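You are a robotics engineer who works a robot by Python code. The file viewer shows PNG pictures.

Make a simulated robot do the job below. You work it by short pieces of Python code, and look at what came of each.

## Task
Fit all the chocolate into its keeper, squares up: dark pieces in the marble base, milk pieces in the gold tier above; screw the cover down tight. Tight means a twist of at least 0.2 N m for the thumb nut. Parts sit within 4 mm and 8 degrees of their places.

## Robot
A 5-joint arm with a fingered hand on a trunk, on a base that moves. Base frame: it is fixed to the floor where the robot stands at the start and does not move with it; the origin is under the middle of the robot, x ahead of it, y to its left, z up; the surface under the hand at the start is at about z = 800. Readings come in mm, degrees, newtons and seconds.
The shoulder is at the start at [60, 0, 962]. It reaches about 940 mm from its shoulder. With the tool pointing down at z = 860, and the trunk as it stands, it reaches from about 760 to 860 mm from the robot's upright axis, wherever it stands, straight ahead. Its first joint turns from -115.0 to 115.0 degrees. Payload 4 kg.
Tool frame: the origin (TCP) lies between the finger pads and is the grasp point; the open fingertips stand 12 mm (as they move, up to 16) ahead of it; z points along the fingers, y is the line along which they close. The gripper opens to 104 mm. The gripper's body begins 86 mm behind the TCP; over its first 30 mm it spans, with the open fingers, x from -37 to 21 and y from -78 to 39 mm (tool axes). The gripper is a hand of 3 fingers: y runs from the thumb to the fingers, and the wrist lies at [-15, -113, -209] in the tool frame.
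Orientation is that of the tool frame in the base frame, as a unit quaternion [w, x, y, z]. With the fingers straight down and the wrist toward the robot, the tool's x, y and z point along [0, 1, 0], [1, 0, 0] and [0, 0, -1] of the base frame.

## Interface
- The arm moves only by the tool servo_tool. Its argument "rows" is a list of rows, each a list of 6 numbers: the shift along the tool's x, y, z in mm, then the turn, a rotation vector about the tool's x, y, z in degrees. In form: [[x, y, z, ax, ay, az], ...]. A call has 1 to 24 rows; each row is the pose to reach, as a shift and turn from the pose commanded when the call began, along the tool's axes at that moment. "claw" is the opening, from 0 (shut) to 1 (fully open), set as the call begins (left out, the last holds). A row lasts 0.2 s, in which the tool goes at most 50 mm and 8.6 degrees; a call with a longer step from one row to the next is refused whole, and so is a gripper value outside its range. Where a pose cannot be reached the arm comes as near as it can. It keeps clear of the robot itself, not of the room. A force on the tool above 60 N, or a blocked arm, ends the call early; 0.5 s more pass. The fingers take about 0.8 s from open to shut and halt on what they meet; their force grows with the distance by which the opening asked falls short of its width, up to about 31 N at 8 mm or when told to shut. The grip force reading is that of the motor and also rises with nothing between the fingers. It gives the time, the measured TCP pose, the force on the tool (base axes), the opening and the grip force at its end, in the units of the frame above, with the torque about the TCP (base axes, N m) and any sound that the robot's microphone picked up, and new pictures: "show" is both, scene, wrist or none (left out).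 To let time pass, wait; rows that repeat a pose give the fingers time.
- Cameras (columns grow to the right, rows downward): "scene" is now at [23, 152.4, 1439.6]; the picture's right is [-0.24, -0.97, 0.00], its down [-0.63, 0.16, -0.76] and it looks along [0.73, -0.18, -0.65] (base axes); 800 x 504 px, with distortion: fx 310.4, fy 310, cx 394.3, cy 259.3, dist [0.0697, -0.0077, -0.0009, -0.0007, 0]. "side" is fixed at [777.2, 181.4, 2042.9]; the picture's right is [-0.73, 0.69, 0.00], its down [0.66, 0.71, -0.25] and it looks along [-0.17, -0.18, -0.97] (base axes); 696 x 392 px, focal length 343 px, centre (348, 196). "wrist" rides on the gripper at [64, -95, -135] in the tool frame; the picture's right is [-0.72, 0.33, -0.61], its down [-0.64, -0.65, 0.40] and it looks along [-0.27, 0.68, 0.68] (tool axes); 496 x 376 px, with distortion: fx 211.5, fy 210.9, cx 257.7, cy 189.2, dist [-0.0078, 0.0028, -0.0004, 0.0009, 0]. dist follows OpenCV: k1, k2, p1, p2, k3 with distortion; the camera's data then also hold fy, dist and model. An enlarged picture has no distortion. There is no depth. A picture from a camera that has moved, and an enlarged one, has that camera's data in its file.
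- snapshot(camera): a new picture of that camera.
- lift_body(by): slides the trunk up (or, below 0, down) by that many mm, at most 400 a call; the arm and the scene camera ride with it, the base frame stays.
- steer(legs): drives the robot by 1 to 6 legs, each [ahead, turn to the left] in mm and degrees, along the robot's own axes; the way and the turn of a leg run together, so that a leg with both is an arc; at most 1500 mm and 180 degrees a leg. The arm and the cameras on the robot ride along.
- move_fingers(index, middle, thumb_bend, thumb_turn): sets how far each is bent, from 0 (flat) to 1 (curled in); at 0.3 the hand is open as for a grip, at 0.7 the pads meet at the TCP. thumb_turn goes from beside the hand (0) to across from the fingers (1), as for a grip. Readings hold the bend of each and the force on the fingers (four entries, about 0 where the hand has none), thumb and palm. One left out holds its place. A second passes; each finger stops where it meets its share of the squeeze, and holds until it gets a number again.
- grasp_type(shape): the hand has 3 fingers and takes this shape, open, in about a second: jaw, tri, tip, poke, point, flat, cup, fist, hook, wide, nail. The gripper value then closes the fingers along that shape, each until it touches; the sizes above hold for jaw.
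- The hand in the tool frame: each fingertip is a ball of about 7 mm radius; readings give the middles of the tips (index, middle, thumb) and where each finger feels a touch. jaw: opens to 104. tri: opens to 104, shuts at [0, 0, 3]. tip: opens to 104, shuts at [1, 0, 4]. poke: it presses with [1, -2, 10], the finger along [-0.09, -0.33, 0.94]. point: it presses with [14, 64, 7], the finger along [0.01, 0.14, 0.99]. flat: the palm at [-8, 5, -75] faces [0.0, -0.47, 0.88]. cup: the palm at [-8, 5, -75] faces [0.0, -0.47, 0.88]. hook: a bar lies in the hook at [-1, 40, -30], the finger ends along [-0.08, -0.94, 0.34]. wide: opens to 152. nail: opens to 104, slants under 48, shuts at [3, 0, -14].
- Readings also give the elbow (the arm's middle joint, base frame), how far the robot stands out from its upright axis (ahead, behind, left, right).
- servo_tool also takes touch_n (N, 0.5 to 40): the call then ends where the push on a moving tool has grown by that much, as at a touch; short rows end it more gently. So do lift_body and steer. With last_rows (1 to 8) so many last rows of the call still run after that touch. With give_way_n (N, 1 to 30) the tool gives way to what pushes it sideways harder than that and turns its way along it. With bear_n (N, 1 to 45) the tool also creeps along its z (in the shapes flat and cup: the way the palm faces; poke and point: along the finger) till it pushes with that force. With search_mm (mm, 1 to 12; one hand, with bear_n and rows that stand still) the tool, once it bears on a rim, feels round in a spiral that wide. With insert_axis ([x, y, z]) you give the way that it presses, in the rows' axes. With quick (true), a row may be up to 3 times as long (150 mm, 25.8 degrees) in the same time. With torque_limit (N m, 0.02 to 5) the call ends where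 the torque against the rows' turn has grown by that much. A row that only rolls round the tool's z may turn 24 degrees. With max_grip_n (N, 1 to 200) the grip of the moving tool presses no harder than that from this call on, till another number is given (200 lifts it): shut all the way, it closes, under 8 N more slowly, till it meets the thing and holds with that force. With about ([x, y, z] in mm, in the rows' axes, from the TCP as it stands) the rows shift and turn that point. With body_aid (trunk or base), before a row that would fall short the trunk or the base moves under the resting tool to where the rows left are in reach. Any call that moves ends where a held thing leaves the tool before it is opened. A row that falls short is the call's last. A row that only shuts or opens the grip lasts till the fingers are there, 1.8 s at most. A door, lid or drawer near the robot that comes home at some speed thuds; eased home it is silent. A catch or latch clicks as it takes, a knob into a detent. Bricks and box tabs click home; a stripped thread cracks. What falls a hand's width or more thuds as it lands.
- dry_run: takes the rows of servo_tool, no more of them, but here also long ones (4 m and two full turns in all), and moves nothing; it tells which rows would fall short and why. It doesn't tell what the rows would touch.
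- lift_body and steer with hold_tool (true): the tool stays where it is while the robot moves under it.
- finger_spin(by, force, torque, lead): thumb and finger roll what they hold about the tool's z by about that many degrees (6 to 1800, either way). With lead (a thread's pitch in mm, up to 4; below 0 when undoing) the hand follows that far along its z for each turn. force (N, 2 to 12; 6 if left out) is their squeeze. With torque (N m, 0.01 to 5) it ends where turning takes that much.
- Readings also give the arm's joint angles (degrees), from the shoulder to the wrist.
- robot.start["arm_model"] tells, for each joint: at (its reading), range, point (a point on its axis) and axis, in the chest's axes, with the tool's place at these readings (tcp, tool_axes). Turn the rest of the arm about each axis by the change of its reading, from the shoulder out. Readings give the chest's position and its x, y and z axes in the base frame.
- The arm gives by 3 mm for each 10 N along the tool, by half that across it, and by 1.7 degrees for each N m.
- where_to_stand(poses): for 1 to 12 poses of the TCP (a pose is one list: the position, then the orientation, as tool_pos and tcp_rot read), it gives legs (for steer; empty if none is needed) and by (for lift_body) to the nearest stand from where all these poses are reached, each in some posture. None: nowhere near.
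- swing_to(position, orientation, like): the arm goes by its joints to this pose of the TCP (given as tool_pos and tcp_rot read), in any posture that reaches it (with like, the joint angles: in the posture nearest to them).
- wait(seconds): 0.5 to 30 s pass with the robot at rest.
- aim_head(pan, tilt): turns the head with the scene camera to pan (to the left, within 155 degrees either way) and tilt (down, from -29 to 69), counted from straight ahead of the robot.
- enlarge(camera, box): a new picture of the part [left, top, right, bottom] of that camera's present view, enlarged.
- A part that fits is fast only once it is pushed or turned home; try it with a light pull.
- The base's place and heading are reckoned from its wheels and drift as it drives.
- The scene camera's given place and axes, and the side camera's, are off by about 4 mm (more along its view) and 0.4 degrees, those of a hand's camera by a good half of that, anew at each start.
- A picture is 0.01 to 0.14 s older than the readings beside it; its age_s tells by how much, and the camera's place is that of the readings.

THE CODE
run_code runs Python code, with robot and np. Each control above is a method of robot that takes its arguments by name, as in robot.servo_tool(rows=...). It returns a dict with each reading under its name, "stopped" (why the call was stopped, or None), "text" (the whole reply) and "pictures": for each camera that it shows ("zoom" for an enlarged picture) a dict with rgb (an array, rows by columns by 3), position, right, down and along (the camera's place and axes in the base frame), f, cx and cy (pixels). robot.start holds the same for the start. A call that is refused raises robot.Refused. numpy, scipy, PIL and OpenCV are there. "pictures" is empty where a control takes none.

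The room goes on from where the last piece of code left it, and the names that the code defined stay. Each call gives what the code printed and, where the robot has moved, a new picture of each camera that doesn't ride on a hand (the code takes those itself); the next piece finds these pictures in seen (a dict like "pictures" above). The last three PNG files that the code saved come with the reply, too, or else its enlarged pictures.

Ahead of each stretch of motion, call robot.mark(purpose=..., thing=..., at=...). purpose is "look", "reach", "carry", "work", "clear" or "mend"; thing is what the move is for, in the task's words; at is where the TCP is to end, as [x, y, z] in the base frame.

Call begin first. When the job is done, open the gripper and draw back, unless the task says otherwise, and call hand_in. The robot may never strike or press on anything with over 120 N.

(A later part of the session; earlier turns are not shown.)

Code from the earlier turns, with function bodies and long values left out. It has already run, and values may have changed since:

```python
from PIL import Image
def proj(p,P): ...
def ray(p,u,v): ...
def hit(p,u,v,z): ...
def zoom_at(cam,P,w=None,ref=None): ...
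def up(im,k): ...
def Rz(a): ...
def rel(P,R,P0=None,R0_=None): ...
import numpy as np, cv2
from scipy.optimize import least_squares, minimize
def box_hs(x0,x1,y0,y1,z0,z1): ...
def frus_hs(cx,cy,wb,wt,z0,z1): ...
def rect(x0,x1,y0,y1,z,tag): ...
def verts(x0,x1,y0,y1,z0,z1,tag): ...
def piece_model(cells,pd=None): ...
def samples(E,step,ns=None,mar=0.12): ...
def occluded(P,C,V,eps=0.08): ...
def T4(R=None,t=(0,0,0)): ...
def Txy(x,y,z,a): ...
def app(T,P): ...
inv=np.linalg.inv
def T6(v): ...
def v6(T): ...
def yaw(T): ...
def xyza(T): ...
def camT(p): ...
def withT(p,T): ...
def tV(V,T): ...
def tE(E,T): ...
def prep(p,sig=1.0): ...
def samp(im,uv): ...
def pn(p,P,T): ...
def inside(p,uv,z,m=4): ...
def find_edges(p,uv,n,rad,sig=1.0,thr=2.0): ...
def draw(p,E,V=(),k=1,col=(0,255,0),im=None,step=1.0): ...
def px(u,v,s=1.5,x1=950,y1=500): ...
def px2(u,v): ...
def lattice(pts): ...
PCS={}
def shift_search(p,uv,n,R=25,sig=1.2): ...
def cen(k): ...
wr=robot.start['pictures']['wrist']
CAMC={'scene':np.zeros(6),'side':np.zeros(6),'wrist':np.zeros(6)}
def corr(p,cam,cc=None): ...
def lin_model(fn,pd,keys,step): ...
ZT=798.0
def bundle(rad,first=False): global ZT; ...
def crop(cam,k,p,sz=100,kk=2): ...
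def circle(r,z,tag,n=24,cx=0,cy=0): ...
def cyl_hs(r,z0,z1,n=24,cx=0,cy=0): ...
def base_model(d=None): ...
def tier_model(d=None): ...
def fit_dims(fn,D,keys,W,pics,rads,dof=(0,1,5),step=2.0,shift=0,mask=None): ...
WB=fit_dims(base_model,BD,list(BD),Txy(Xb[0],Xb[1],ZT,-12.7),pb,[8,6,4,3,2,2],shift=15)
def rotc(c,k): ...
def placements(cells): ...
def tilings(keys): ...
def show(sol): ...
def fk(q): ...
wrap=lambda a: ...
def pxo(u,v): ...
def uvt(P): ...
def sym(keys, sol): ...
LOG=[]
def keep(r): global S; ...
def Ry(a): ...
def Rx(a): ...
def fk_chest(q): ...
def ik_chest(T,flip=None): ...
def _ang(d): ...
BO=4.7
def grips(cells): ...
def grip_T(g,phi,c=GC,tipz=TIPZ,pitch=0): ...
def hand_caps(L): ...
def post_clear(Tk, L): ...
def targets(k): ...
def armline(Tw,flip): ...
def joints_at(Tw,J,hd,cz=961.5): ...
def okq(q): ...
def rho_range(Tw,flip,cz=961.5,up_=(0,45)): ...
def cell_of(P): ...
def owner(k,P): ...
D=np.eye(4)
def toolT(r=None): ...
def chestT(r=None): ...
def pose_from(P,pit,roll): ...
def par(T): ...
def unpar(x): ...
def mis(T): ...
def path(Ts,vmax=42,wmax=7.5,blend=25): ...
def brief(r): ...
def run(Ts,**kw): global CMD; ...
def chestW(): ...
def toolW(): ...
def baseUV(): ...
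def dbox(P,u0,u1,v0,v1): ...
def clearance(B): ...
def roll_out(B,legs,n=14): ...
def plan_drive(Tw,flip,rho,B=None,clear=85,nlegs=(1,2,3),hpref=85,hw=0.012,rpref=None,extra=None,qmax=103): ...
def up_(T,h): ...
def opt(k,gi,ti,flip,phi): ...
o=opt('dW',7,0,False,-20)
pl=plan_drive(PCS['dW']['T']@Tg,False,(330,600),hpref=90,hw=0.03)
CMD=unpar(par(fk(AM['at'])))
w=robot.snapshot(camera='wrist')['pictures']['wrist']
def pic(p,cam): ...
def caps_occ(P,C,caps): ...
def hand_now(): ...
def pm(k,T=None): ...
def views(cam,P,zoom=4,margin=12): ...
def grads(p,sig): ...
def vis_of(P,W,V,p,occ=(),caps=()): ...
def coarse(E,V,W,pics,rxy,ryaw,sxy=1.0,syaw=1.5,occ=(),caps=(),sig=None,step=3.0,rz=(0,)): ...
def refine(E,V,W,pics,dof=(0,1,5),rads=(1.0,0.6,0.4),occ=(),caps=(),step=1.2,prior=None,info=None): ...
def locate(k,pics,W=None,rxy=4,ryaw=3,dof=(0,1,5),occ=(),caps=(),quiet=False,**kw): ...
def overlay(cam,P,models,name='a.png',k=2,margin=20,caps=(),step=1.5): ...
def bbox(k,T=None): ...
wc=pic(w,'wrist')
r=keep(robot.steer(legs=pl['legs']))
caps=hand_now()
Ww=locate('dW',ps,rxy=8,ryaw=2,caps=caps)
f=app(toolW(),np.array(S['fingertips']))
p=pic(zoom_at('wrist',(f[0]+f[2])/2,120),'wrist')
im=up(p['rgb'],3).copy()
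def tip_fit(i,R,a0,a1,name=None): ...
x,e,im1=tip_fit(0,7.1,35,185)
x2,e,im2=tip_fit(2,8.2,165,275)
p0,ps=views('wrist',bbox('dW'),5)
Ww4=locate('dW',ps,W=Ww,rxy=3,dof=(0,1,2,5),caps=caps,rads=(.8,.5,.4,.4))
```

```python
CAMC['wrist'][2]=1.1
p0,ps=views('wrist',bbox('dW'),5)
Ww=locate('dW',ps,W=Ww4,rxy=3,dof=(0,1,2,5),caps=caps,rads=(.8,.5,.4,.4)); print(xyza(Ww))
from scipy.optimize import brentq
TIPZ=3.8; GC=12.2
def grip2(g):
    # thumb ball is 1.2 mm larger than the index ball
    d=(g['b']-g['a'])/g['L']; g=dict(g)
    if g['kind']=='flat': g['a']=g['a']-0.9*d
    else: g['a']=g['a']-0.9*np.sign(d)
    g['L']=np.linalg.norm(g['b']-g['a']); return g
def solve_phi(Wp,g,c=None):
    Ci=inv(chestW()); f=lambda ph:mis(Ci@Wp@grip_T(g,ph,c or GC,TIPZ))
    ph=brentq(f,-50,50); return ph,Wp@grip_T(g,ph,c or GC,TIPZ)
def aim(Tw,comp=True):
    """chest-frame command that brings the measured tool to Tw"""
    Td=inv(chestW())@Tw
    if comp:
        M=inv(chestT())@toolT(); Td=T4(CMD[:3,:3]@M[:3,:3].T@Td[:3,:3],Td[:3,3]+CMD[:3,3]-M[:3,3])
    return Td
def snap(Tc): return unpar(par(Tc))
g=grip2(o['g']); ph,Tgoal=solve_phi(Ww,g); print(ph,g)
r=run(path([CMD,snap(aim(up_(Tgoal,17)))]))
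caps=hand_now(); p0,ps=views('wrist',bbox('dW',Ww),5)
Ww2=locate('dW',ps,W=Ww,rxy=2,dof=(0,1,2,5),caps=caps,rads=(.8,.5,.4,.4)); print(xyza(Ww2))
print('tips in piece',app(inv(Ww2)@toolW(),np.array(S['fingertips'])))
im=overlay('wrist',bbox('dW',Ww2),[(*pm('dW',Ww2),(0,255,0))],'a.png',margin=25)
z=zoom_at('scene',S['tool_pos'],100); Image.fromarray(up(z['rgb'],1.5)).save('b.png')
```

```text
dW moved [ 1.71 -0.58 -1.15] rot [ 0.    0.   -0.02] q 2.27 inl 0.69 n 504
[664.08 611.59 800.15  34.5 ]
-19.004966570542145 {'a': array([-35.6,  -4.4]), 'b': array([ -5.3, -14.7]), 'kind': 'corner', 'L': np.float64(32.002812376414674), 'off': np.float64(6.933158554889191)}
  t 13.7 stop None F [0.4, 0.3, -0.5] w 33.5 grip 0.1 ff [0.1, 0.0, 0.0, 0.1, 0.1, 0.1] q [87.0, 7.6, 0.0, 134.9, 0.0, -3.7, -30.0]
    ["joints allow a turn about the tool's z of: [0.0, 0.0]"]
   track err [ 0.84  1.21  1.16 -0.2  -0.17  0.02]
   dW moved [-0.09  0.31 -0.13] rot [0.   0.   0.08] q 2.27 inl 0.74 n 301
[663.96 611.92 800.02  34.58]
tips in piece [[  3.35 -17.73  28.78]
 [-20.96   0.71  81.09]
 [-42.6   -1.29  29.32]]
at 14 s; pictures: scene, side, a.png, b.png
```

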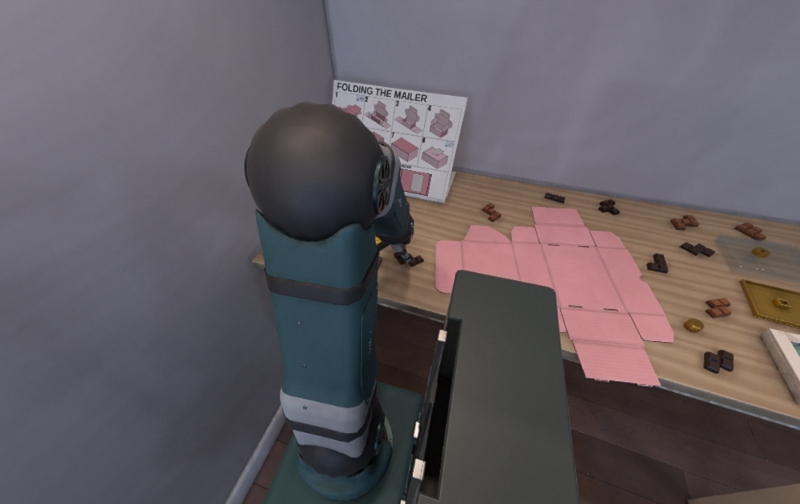

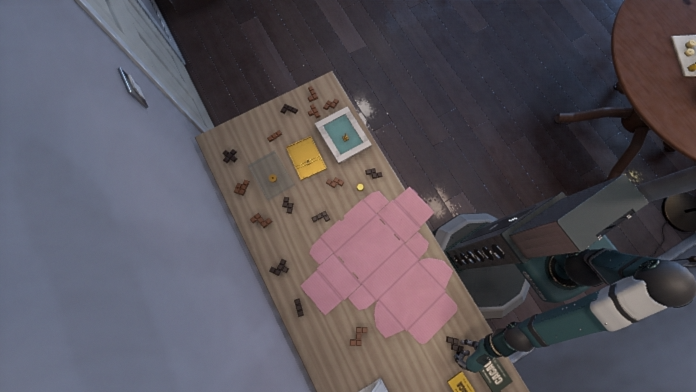

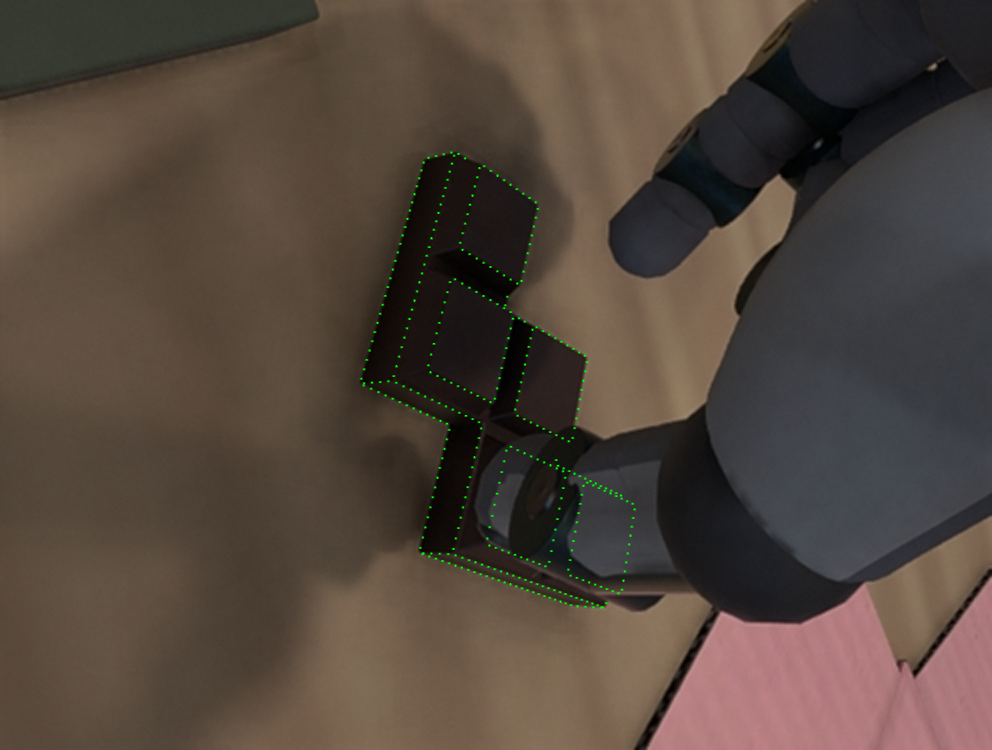

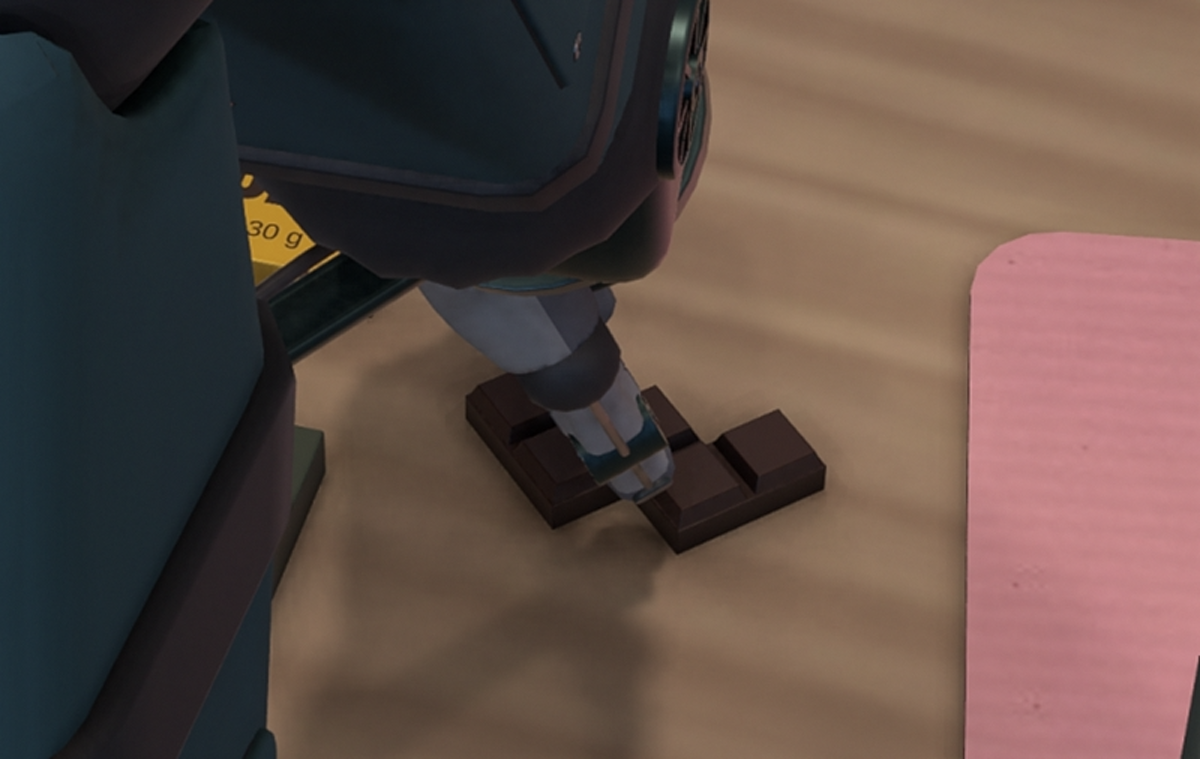

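```python
ph,Tgoal=solve_phi(Ww2,g)
r=run(path([CMD,snap(aim(Tgoal))],vmax=10))
print('tips in piece',app(inv(Ww2)@toolW(),np.array(S['fingertips'])))
r=run([CMD],claw=0.0,max_grip_n=8); print(r['text'])
print('tips in piece',app(inv(Ww2)@toolW(),np.array(S['fingertips'])))
caps=hand_now(); p0,ps=views('wrist',bbox('dW',Ww2),5)
Ww3=locate('dW',ps,W=Ww2,rxy=3,dof=(0,1,2,3,4,5),caps=caps,rads=(.8,.5,.4,.4)); print(xyza(Ww3))
print('tips in piece',app(inv(Ww3)@toolW(),np.array(S['fingertips'])))
im=overlay('wrist',bbox('dW',Ww3),[(*pm('dW',Ww3),(0,255,0))],'a.png',margin=15)
z=zoom_at('scene',S['tool_pos'],100); Image.fromarray(up(z['rgb'],1.5)).save('b.png')
```

```text
t 14.9 stop None F [-0.4, -0.3, 0.4] w 33.5 grip 0.1 ff [0.0, 0.1, 0.1, 0.1, 0.1, 0.0] q [87.0, 10.0, 0.0, 135.4, 0.0, -6.6, -29.9]
    ["joints allow a turn about the tool's z of: [0.0, 0.0]"]
   track err [ 0.07  1.98  0.53 -0.27 -0.13  0.06]
tips in piece [[  3.01 -18.23  13.18]
 [-21.3    0.22  65.49]
 [-42.94  -1.79  13.72]]
  t 16.2 stop None F [0.1, 0.0, 0.7] w 15.4 grip 5.8 ff [4.9, 0.0, 0.1, 0.0, 5.8, 0.1] q [87.0, 10.0, 0.0, 135.1, 0.0, -5.8, -30.0]
    ['mean force: [-0.04, -0.07, 0.24]', 'touch: [[0.5, 10.1, 6.0], -, [0.8, -10.9, 7.8]]', "joints allow a turn about the tool's z of: [0.0, 0.0]"]
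   track err [ 0.06  1.91  0.27 -0.    0.07 -0.14]
time_s: 16.2
tool_pos: [653.0, 593.4, 816.9]
tcp_rot: [0.13, 0.594, 0.787, -0.101]
force: [0.1, 0.0, 0.7]
mean force: [-0.04, -0.07, 0.24]
torque: [-0.02, -0.02, -0.01]
width: 15.4
finger_force: 5.8
shape: tip
bend: [0.64, 0.94, 0.65, 1.0]
finger forces: [4.9, 0.0, 0.1, 0.0, 5.8, 0.1]
fingertips: [[1.0, 14.3, 3.8], [-8.7, -4.1, -49.2], [-0.4, -14.2, 2.7]]
touch: [[0.5, 10.1, 6.0], -, [0.8, -10.9, 7.8]]
joint angles: [87.0, 10.0, 0.0, 135.1, 0.0, -5.8, -30.0]
elbow: [297.4, 646.5, 1290.1]
joints allow a turn about the tool's z of: [0.0, 0.0]
trunk travel left (down, up): [-475.0, 515.0]
robot x, y, heading: [191.9, 602.2, 79.6]
stands out: [286.0, 286.0, 326.0, 494.0]
chest position: [191.1, 599.7, 963.0]
chest axes: [[0.1857, 0.9826, 0.0], [-0.9826, 0.1857, 0.0001], [0.0001, 0.0, 1.0]]
head pan, tilt: [-74.9, 47.9]
tips in piece [[ -6.1  -13.88  12.89]
 [-20.71  -0.44  66.25]
 [-33.39  -5.66  14.52]]
   dW moved [ 3.51 -0.13 -0.46] rot [-0.29  0.61  2.88] q 2.16 inl 0.75 n 208
[666.08 612.22 799.23  37.45]
tips in piece [[ -8.8  -12.58  13.53]
 [-23.3    1.33  66.81]
 [-35.67  -3.    14.91]]
at 16 s; pictures: scene, side, a.png, b.png
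```

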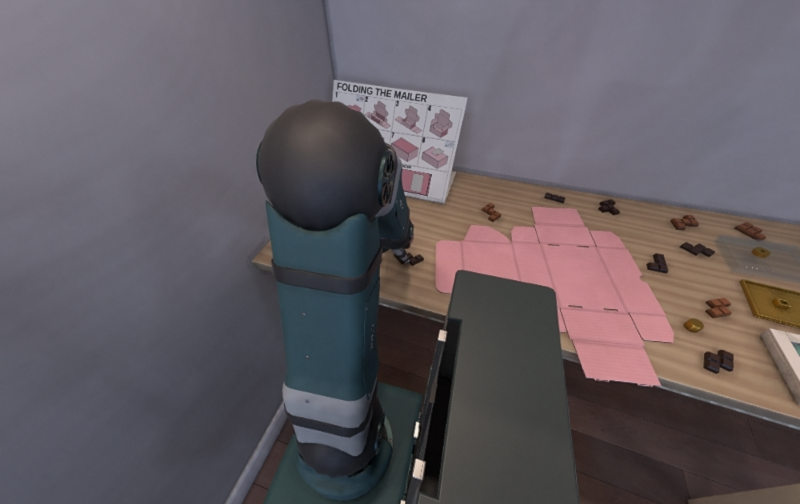

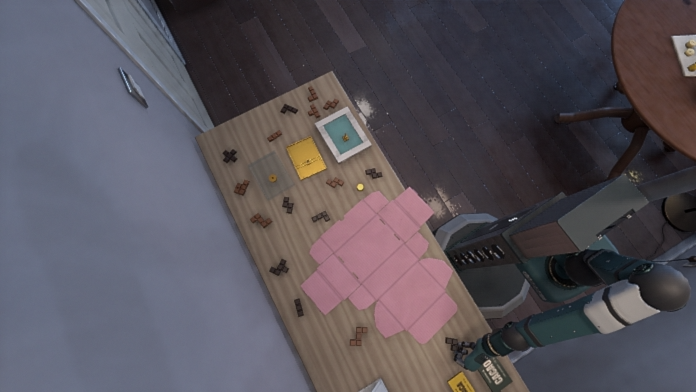

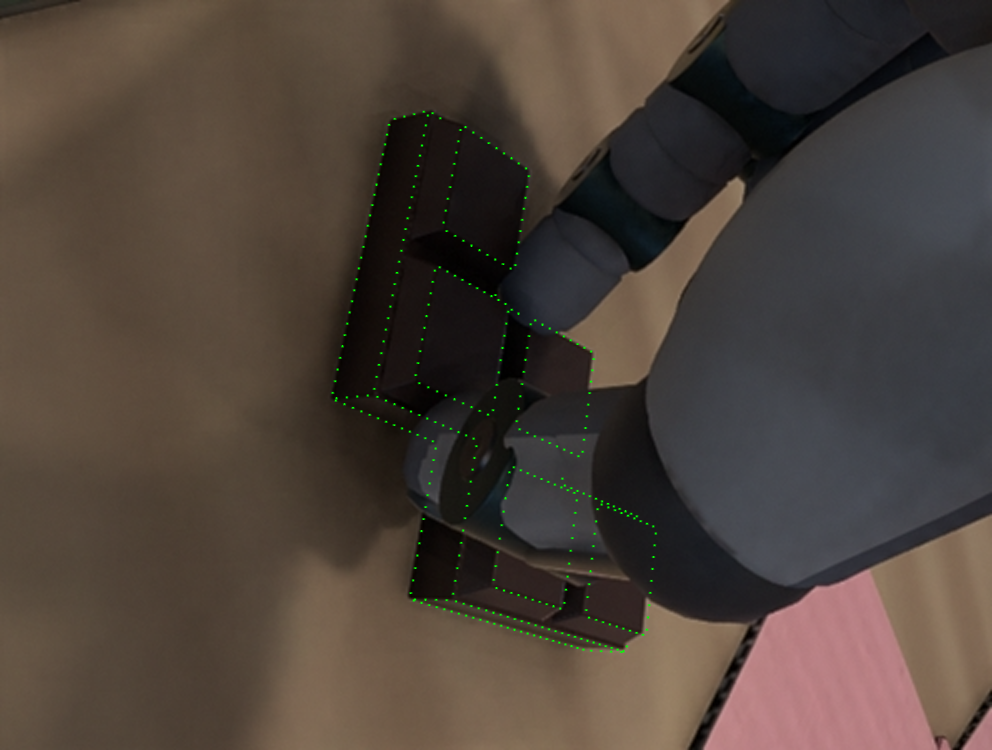

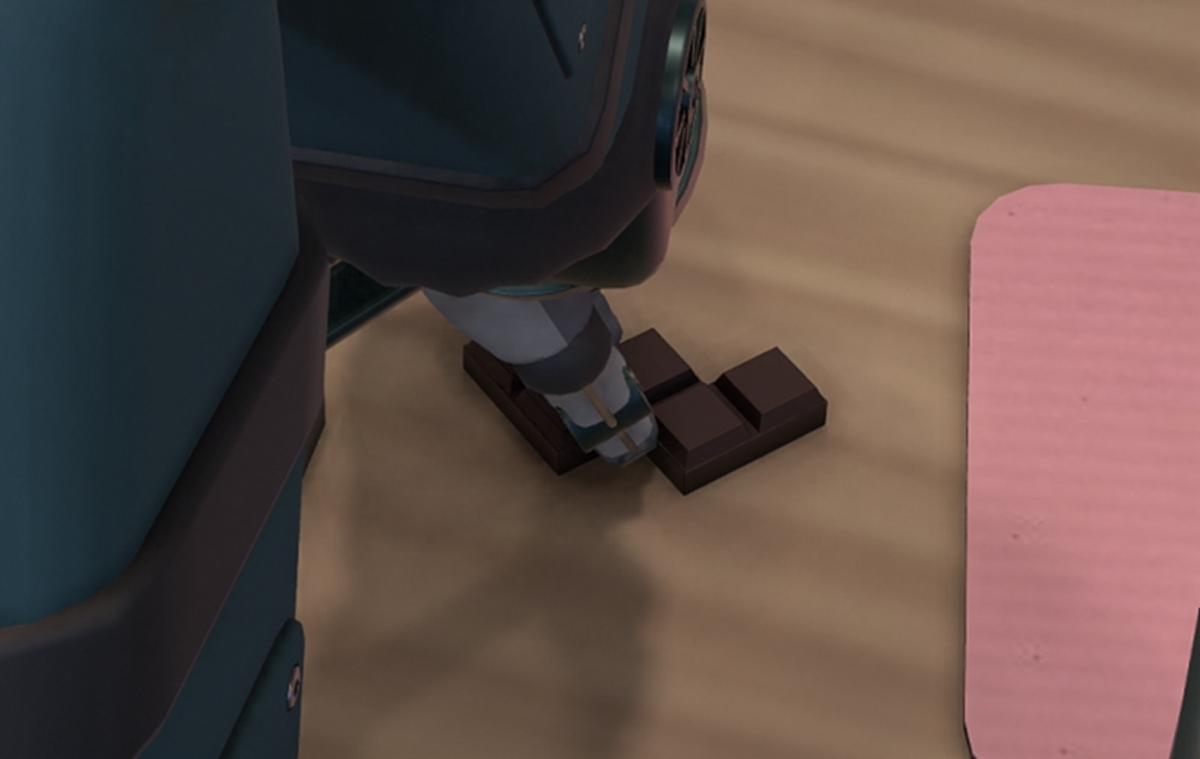

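```python
H0=inv(toolW())@Ww3
robot.mark(purpose='carry',thing='dark W piece',at=[float(a) for a in (WB@targets('dW')[0]@inv(H0))[:3,3]])
r=run(path([CMD,snap(up_(CMD,14))],vmax=10))
def inhand(k,H,rxy=2,show=None):
    caps=hand_now(); W=toolW()@H; p0,ps=views('wrist',bbox(k,W),5)
    W=locate(k,ps,W=W,rxy=rxy,dof=(0,1,2,3,4,5),caps=caps,rads=(1.0,.6,.4,.4))
    if show: overlay('wrist',bbox(k,W),[(*pm(k,W),(0,255,0))],show,margin=15)
    print('   piece up',W[:3,2].round(3),'z',app(W,np.r_[np.mean(PCS[k]['cells'],0)*20,0])[2].round(2),'tips in piece',app(inv(W)@toolW(),np.array(S['fingertips'])[[0,2]]).ravel(), S.get('touch'))
    return inv(toolW())@W
H=inhand('dW',H0,show='a.png')
z=zoom_at('scene',S['tool_pos'],100); Image.fromarray(up(z['rgb'],1.5)).save('b.png')
```

```text
t 17.5 stop stopped in row 3: the held thing left the tool; the commanded pose is now the measured one F [0.0, -0.1, 0.0] w 0.2 grip 4.4 ff [0.0, 0.1, 0.0, 0.0, 0.0, 0.0] q [87.1, 8.1, 0.0, 134.8, 0.0, -3.5, -30.1]
    ["joints allow a turn about the tool's z of: [0.0, 0.0]", 'stopped in row 3: the held thing left the tool; the commanded pose is now the measured one']
   track err [-0.  0.  0.  0. -0.  0.]
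   dW moved [ 0.26 -1.61 -2.38] rot [ 3.08 -2.69  0.27] q 1.29 inl 0.47 n 199
   piece up [ 0.   -0.06  1.  ] z 811.12 tips in piece [-13.4   -8.7   12.76 -27.69  -3.43  16.49] None
at 17 s; pictures: scene, side, a.png, b.png
```

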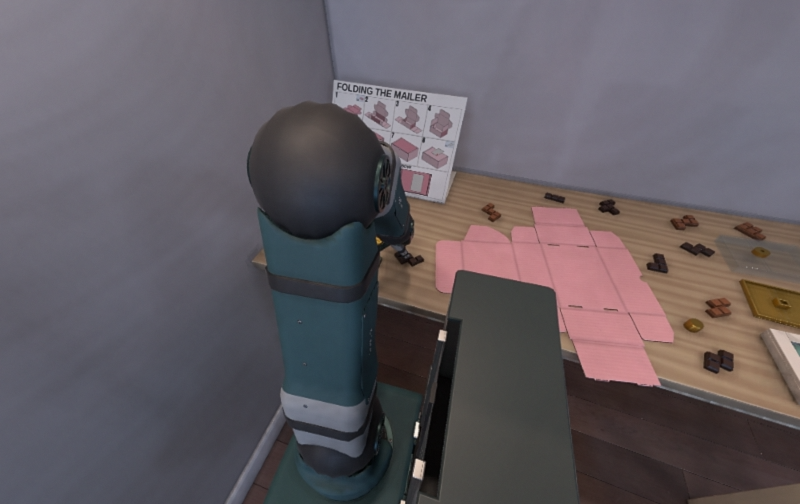

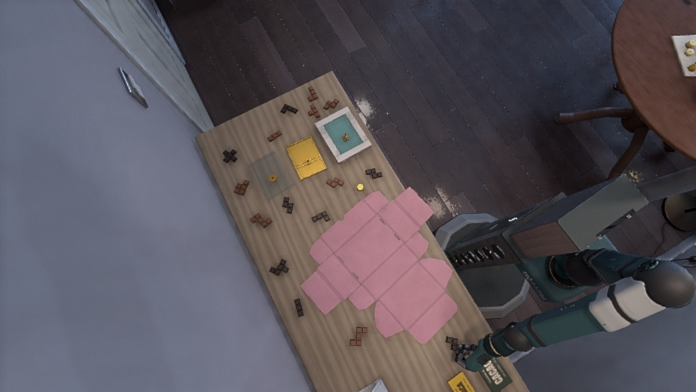

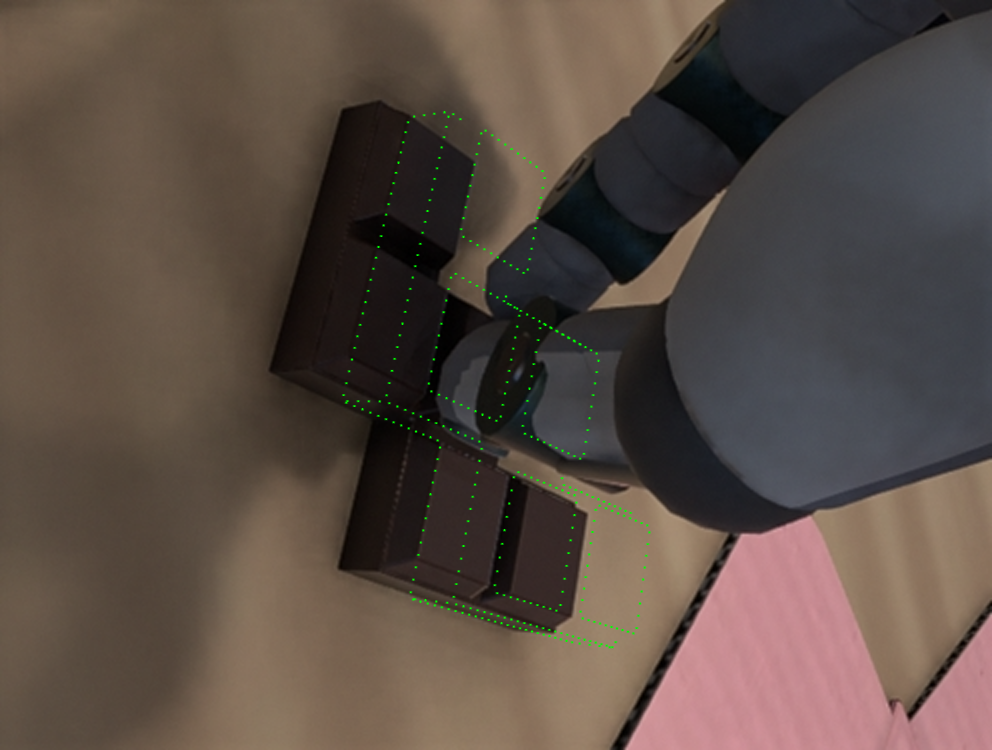

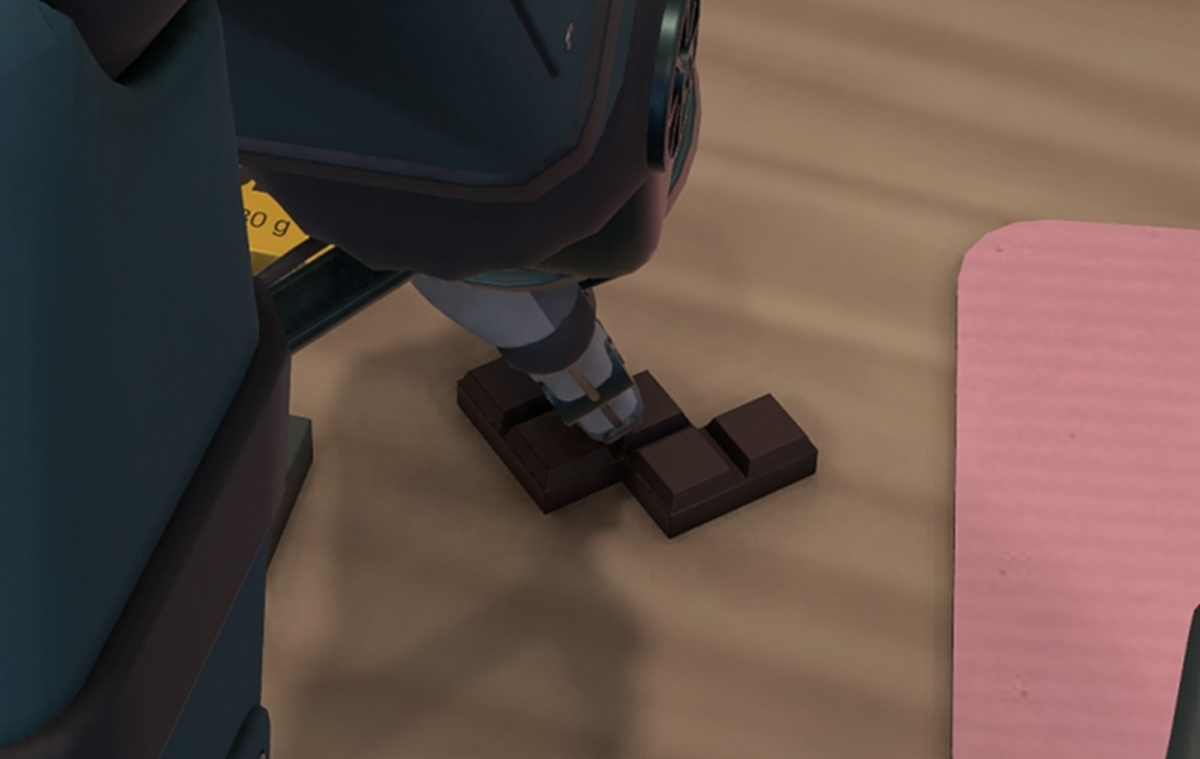

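```python
Sg=LOG[-2]; print(Sg['fingertips'],Sg['width'],S['fingertips'],S['width'],S['bend'])
fg=app(D@toolT(Sg),np.array(Sg['fingertips'])); tg=app(D@toolT(Sg),np.array([[0.5,10.1,6.0],[0.8,-10.9,7.8]]))
ims=[]
for p in ps:
    im=draw(p,*pm('dW',Ww3),2,step=2)
    im=(255*(im/255.)**0.6).astype(np.uint8)
    for c,R in ((fg[0],6.9),(fg[2],8.2)):
        uv,z=proj(p,c); cv2.circle(im,tuple((uv*2+.5).astype(int)),int(R*p['f']/z*2),(255,255,0),1,cv2.LINE_AA)
    for c in tg: cv2.circle(im,tuple((proj(p,c)[0]*2).astype(int)),4,(255,0,0),-1)
    ims.append(im)
print(len(ims)); Image.fromarray(np.hstack(ims[:2])).save('a.png')
f=app(toolW(),np.array(S['fingertips'])); ims=[]
for cam,wd in (('scene',45),('side',35)):
    p=pic(zoom_at(cam,(f[0]+f[2])/2,wd),cam); im=p['rgb'].copy(); im=(255*(im/255.)**0.6).astype(np.uint8)
    for c,R in ((f[0],6.9),(f[2],8.2),(f[1],6.9)):
        uv,z=proj(p,c); cv2.circle(im,tuple((uv+.5).astype(int)),int(R*p['f']/z),(255,255,0),1,cv2.LINE_AA)
    ims.append(im)
Image.fromarray(up(ims[0],1.5)).save('b.png'); Image.fromarray(up(ims[1],1.5)).save('c.png')
caps=hand_now(); p0,ps2=views('wrist',bbox('dW',Ww2),5)
Ww4=locate('dW',ps2,W=Ww2,rxy=8,ryaw=8,dof=(0,1,2,5),caps=caps,rads=(.8,.5,.4,.4)); print(xyza(Ww4))
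```

```text
[[1.0, 14.3, 3.8], [-8.7, -4.1, -49.2], [-0.4, -14.2, 2.7]] 15.4 [[1.6, 8.2, 6.0], [-7.4, -4.1, -47.2], [-0.1, -7.1, 3.0]] 0.2 [0.67, 0.93, 0.7, 1.0]
2
   dW moved [ 1.78 -0.27  0.21] rot [0.   0.   0.31] q 2.01 inl 0.74 n 322
[665.59 611.7  800.23  34.89]
at 17 s; pictures: a.png, b.png, c.png
```

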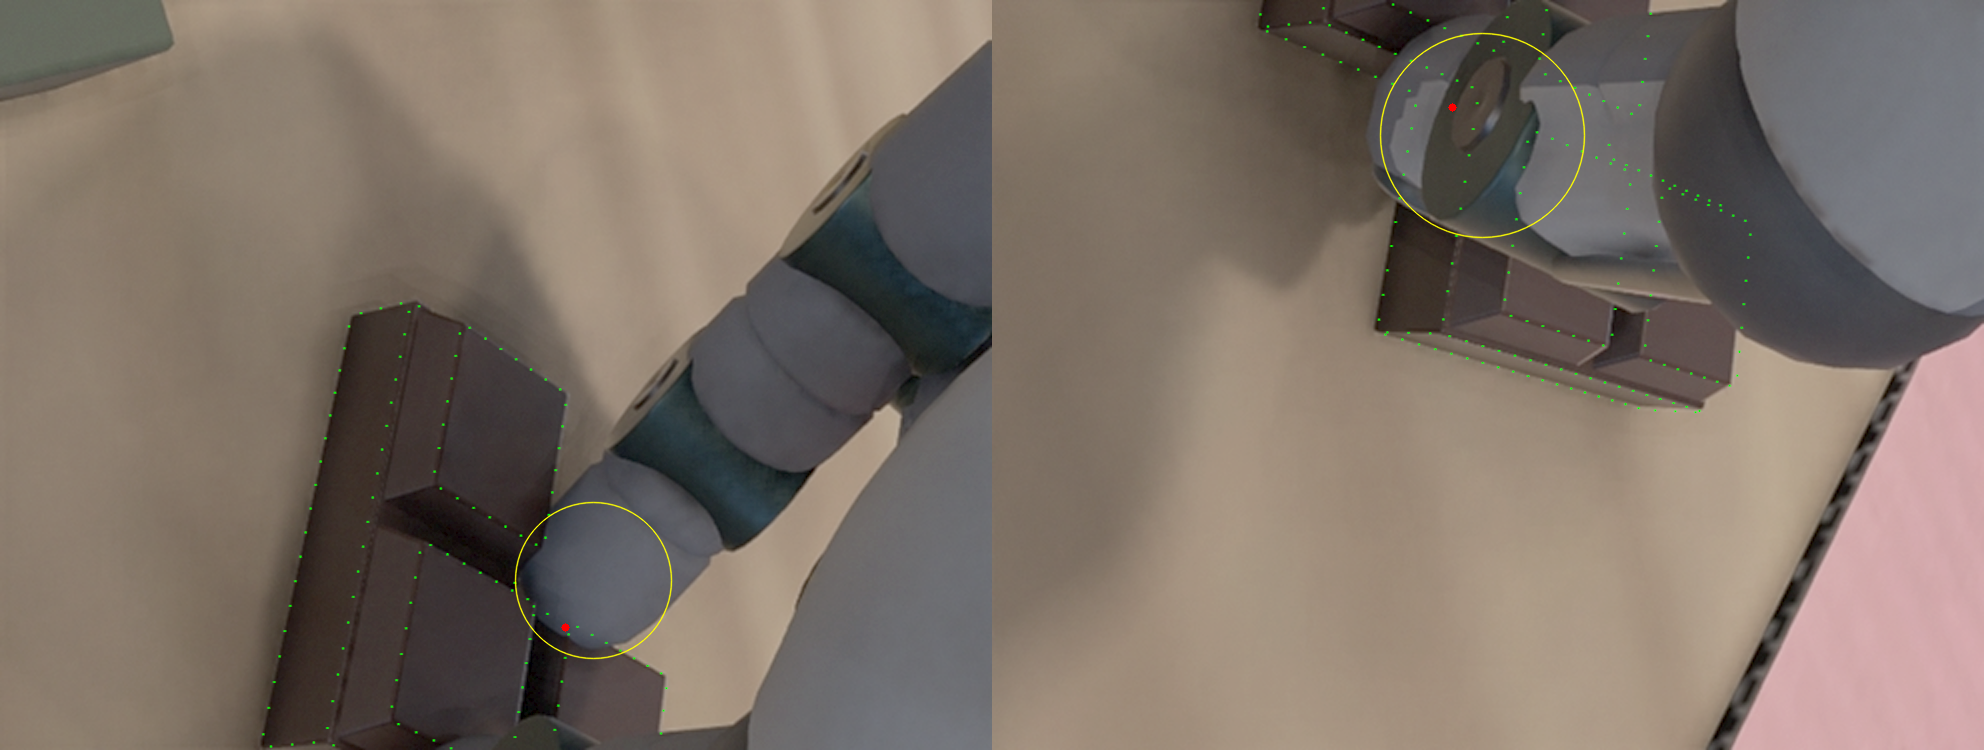

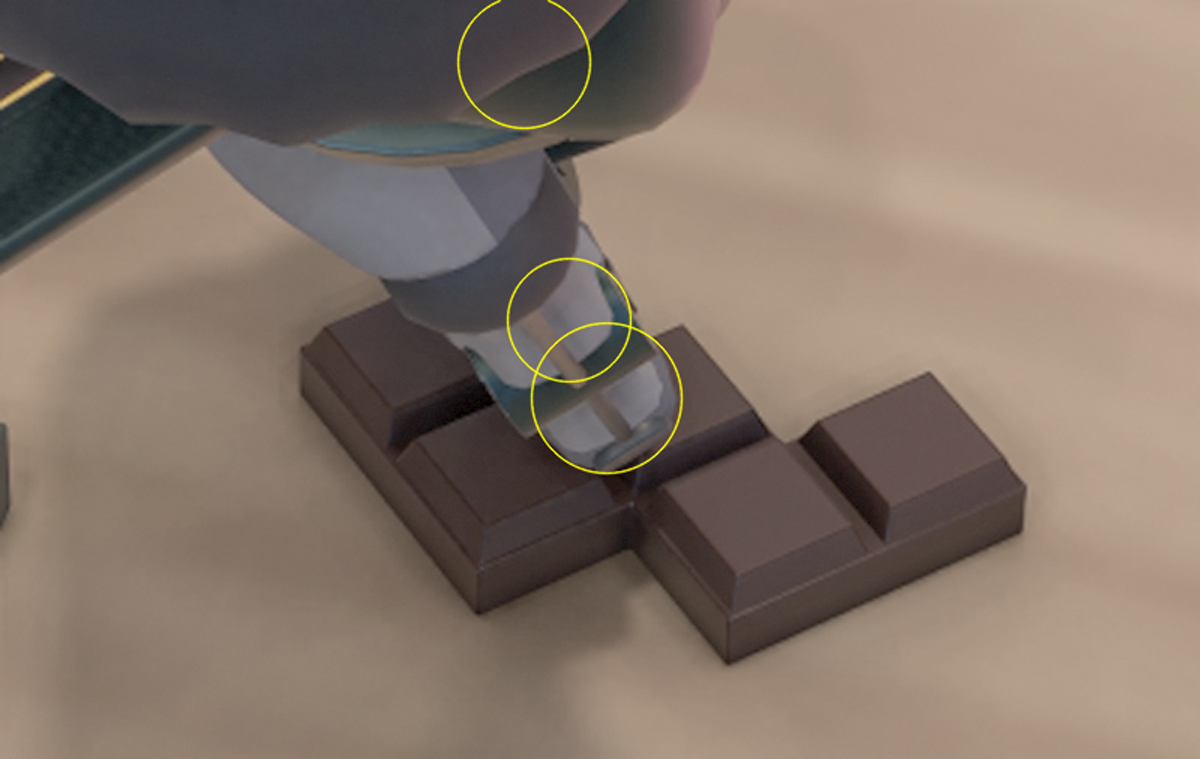

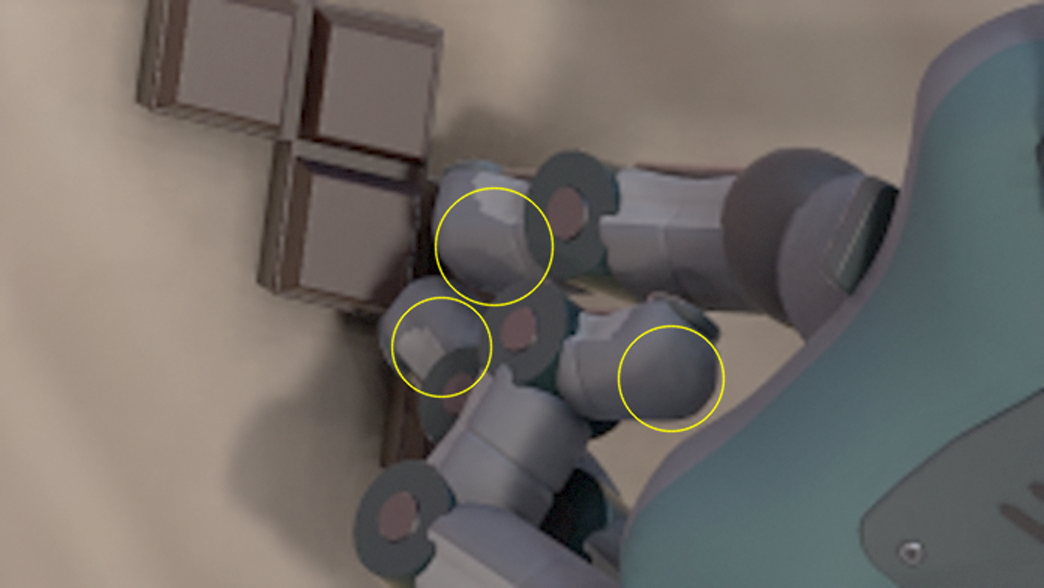

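```python
RI,RT=6.9,8.2
def grip3(g):
    d=(g['b']-g['a'])/g['L']; g=dict(g); e=d if g['kind']=='flat' else np.sign(d)
    g['a']=g['a']-(RT-0.48-BO)*e; g['b']=g['b']+(RI-0.48-BO)*e
    g['L']=np.linalg.norm(g['b']-g['a']); return g
g=grip3(o['g']); print(g)
ph,Tgoal=solve_phi(Ww4,g,c=7.2); print(ph)
robot.mark(purpose='mend',thing='dark W piece',at=[float(a) for a in Tgoal[:3,3]])
cl=(g['L']-15.2+17)/103.5
r=run([CMD,snap(aim(up_(Tgoal,19))),snap(aim(up_(Tgoal,16)))],claw=cl)
print('tips in piece',app(inv(Ww4)@toolW(),np.array(S['fingertips'])[[0,2]]))
r=run(path([CMD,snap(aim(up_(Tgoal,2.0)))],vmax=8))
print('tips in piece',app(inv(Ww4)@toolW(),np.array(S['fingertips'])[[0,2]]))
r=run([snap(up_(CMD,-0.5*i)) for i in range(1,11)],touch_n=1.5); print(r['text'])
print('tips in piece',app(inv(Ww4)@toolW(),np.array(S['fingertips'])[[0,2]]), 'tcp',(inv(Ww4)@toolW())[:3,3],(inv(Ww4)@Tgoal)[:3,3])
im=overlay('wrist',bbox('dW',Ww4),[(*pm('dW',Ww4),(0,255,0))],'a.png',margin=25)
```

```text
{'a': array([-37.72,  -2.28]), 'b': array([ -3.58, -16.42]), 'kind': 'corner', 'L': np.float64(36.95239099165303), 'off': np.float64(6.933158554889191)}
-16.292251866016795
  t 19.5 stop None F [-0.7, -1.4, 0.7] w 35.1 grip 0.0 ff [0.0, 0.0, 0.0, 0.0, 0.0, 0.1] q [87.1, 9.1, 0.0, 133.8, 0.0, -2.9, -25.9]
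    ["joints allow a turn about the tool's z of: [0.0, 0.0]"]
   track err [ 1.25  0.74 -0.6   0.02  0.02 -0.32]
tips in piece [[  3.92 -18.61  22.03]
 [-44.25   1.75  24.73]]
  t 20.7 stop None F [-0.3, 0.5, 2.4] w 40.1 grip 0.1 ff [0.0, 0.0, 0.0, 0.0, 2.6, 0.1] q [87.4, 11.1, 0.0, 134.2, 0.0, -5.4, -25.7]
    ['touch: [-, -, [4.8, -31.3, 12.8]]', "joints allow a turn about the tool's z of: [0.0, 0.0]"]
   track err [ 1.29  0.6   1.44 -0.   -0.02 -0.06]
tips in piece [[  2.54 -20.02   7.38]
 [-45.77   0.54   8.62]]
  t 21.6 stop stopped in row 2: the force on the tool changed by as much as was asked; the commanded pose now lies on the row's line, as far along as the tool got F [0.0, 0.4, 2.1] w 40.7 grip 0.1 ff [0.1, 0.0, 0.0, 0.1, 1.2, 0.0] q [87.5, 11.1, 0.0, 134.2, 0.0, -5.2, -25.8]
    ['touch: [-, -, [4.5, -30.6, 12.5]]', "joints allow a turn about the tool's z of: [0.0, 0.0]", "stopped in row 2: the force on the tool changed by as much as was asked; the commanded pose now lies on the row's line, as far along as the tool got"]
   track err [-0.  0.  0. -0.  0.  0.]
time_s: 21.6
tool_pos: [654.0, 591.4, 812.1]
tcp_rot: [0.11, 0.622, 0.77, -0.089]
force: [0.0, 0.4, 2.1]
torque: [-0.02, 0.06, 0.0]
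width: 40.7
finger_force: 0.1
shape: tip
bend: [0.55, 0.93, 0.55, 1.0]
finger forces: [0.1, 0.0, 0.0, 0.1, 1.2, 0.0]
fingertips: [[0.5, 27.2, 4.5], [-9.2, -3.5, -47.0], [-0.4, -26.8, 2.6]]
touch: [-, -, [4.5, -30.6, 12.5]]
joint angles: [87.5, 11.1, 0.0, 134.2, 0.0, -5.2, -25.8]
elbow: [304.8, 644.7, 1287.6]
joints allow a turn about the tool's z of: [0.0, 0.0]
trunk travel left (down, up): [-475.0, 515.0]
robot x, y, heading: [191.9, 602.2, 79.6]
stands out: [286.0, 286.0, 326.0, 501.0]
chest position: [191.0, 599.8, 963.0]
chest axes: [[0.1858, 0.9826, 0.0], [-0.9826, 0.1858, 0.0], [0.0, 0.0, 1.0]]
head pan, tilt: [-74.9, 47.9]
stopped in row 2: the force on the tool changed by as much as was asked; the commanded pose now lies on the row's line, as far along as the tool got
tips in piece [[  3.66 -21.26   7.41]
 [-46.27  -0.68   9.49]] tcp [-21.12 -10.02  11.87] [-20.24  -8.37  10.85]
at 22 s; pictures: scene, side, a.png
```

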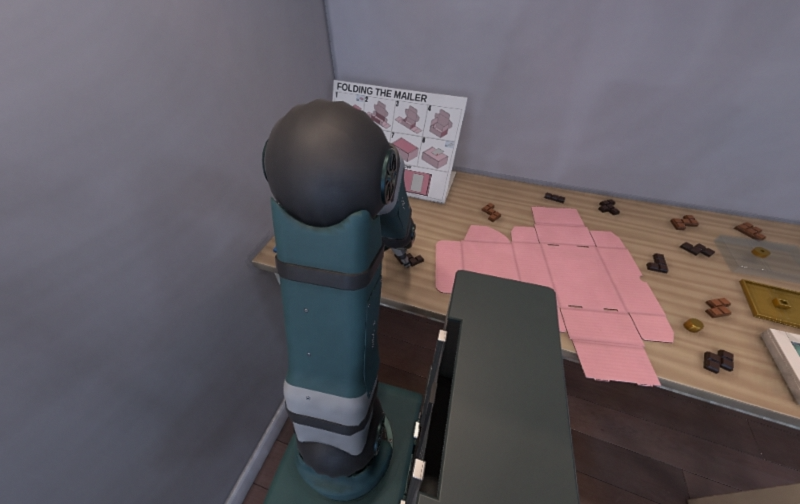

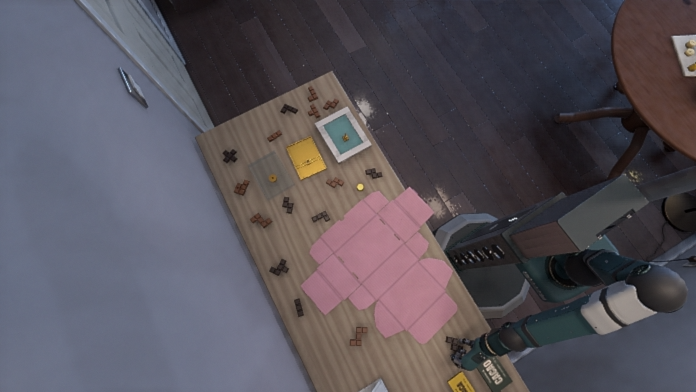

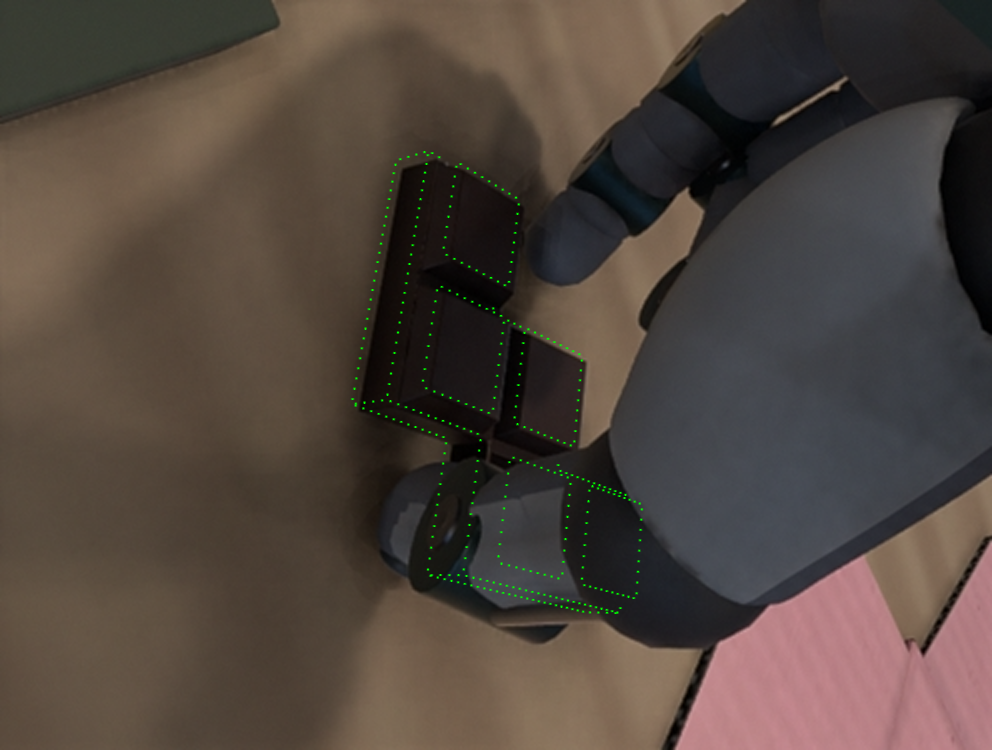

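```python
caps=hand_now(); p0,ps2=views('wrist',bbox('dW',Ww4),5)
Ww5=locate('dW',ps2,W=Ww4,rxy=3,ryaw=3,dof=(0,1,2,5),caps=caps,rads=(.8,.5,.4,.4)); print(xyza(Ww5))
print('tcp',(inv(Ww5)@toolW())[:3,3], robot.dry_run(rows=[[0,0,0,0,0,0]])['text'], app(toolT(),np.array(S['fingertips'])))
def side_pic(name,wd=40,cam='side',g_=0.6,k=1.5):
    f=app(toolW(),np.array(S['fingertips'])); p=pic(zoom_at(cam,(f[0]+f[2])/2,wd),cam); im=(255*(p['rgb']/255.)**g_).astype(np.uint8)
    Image.fromarray(up(im,k)).save(name)
side_pic('b.png')
```

```text
dW moved [ 0.35 -1.67  0.01] rot [ 0.    0.   -0.04] q 2.23 inl 0.71 n 231
[665.96 610.03 800.24  34.85]
tcp [-20.46  -8.45  11.86] every row is in reach
fingertips at the last pose, as now bent (base frame): [[681.0, 597.0, 809.0], [650.0, 597.0, 860.0], [628.0, 586.0, 810.0]] [[680.76 596.35 807.63]
 [649.68 594.91 859.8 ]
 [628.03 584.68 809.72]]
at 22 s; pictures: scene, side, b.png
```

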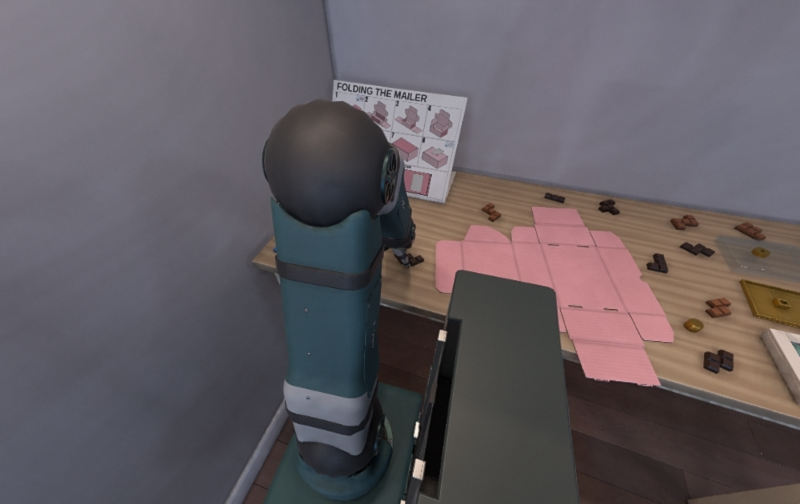

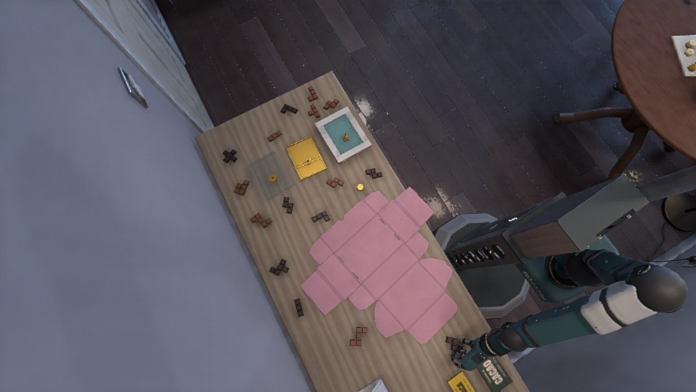

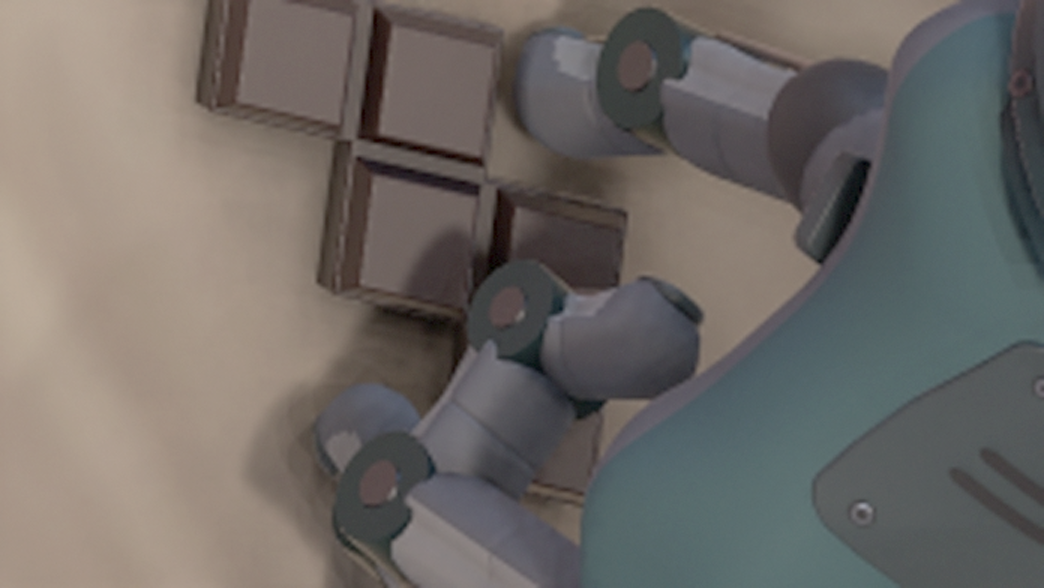

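```python
# from now on the commanded pose is the working estimate of the tool (readings are noisier than the arm)
_w=robot.snapshot(camera='wrist')['pictures']['wrist']; _c=[inv(toolT())@camT(_w),inv(toolT(robot.start))@camT(wr)]
print(v6(_c[0]),v6(_c[1])); TCAM=T6((v6(_c[0])+v6(_c[1]))/2)
def toolW(): return D@chestT()@CMD
def pic(p,cam):
    if cam=='side': return corr(p,cam)
    if cam=='scene': pc=corr(p,cam); return withT(pc,D@camT(pc))
    return withT(p,toolW()@TCAM@T6(CAMC['wrist']))
def aim(Tw): return inv(chestW())@Tw
r=run([CMD],claw=0.0,max_grip_n=8)
H=inhand('dW',inv(toolW())@Ww5,rxy=4); side_pic('b.png')
```

```text
[  62.21  -95.39 -136.06  -38.88   48.02  134.49] [  64.58  -94.52 -137.8   -39.14   48.    134.29]
  t 23.1 stop None F [-0.3, -1.0, 0.3] w 20.7 grip 7.9 ff [3.1, 0.0, 0.0, 0.0, 3.8, 0.0] q [87.4, 11.1, 0.0, 134.2, 0.0, -5.3, -25.8]
    ['mean force: [-0.27, 0.06, 1.22]', 'touch: [[0.3, 11.9, 5.2], -, [1.2, -13.1, 6.2]]', "joints allow a turn about the tool's z of: [0.0, 0.0]"]
   track err [ 0.1   0.03 -0.15 -0.16 -0.02  0.03]
   dW moved [2.49 1.59 1.26] rot [ 1.47  1.12 -0.08] q 2.31 inl 0.77 n 209
   piece up [ 0.03 -0.01  1.  ] z 801.5 tips in piece [ -7.96 -15.23   8.39 -39.39  -3.85   7.75] [[0.3, 11.9, 5.2], None, [1.2, -13.1, 6.2]]
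at 23 s; pictures: scene, side, b.png
```

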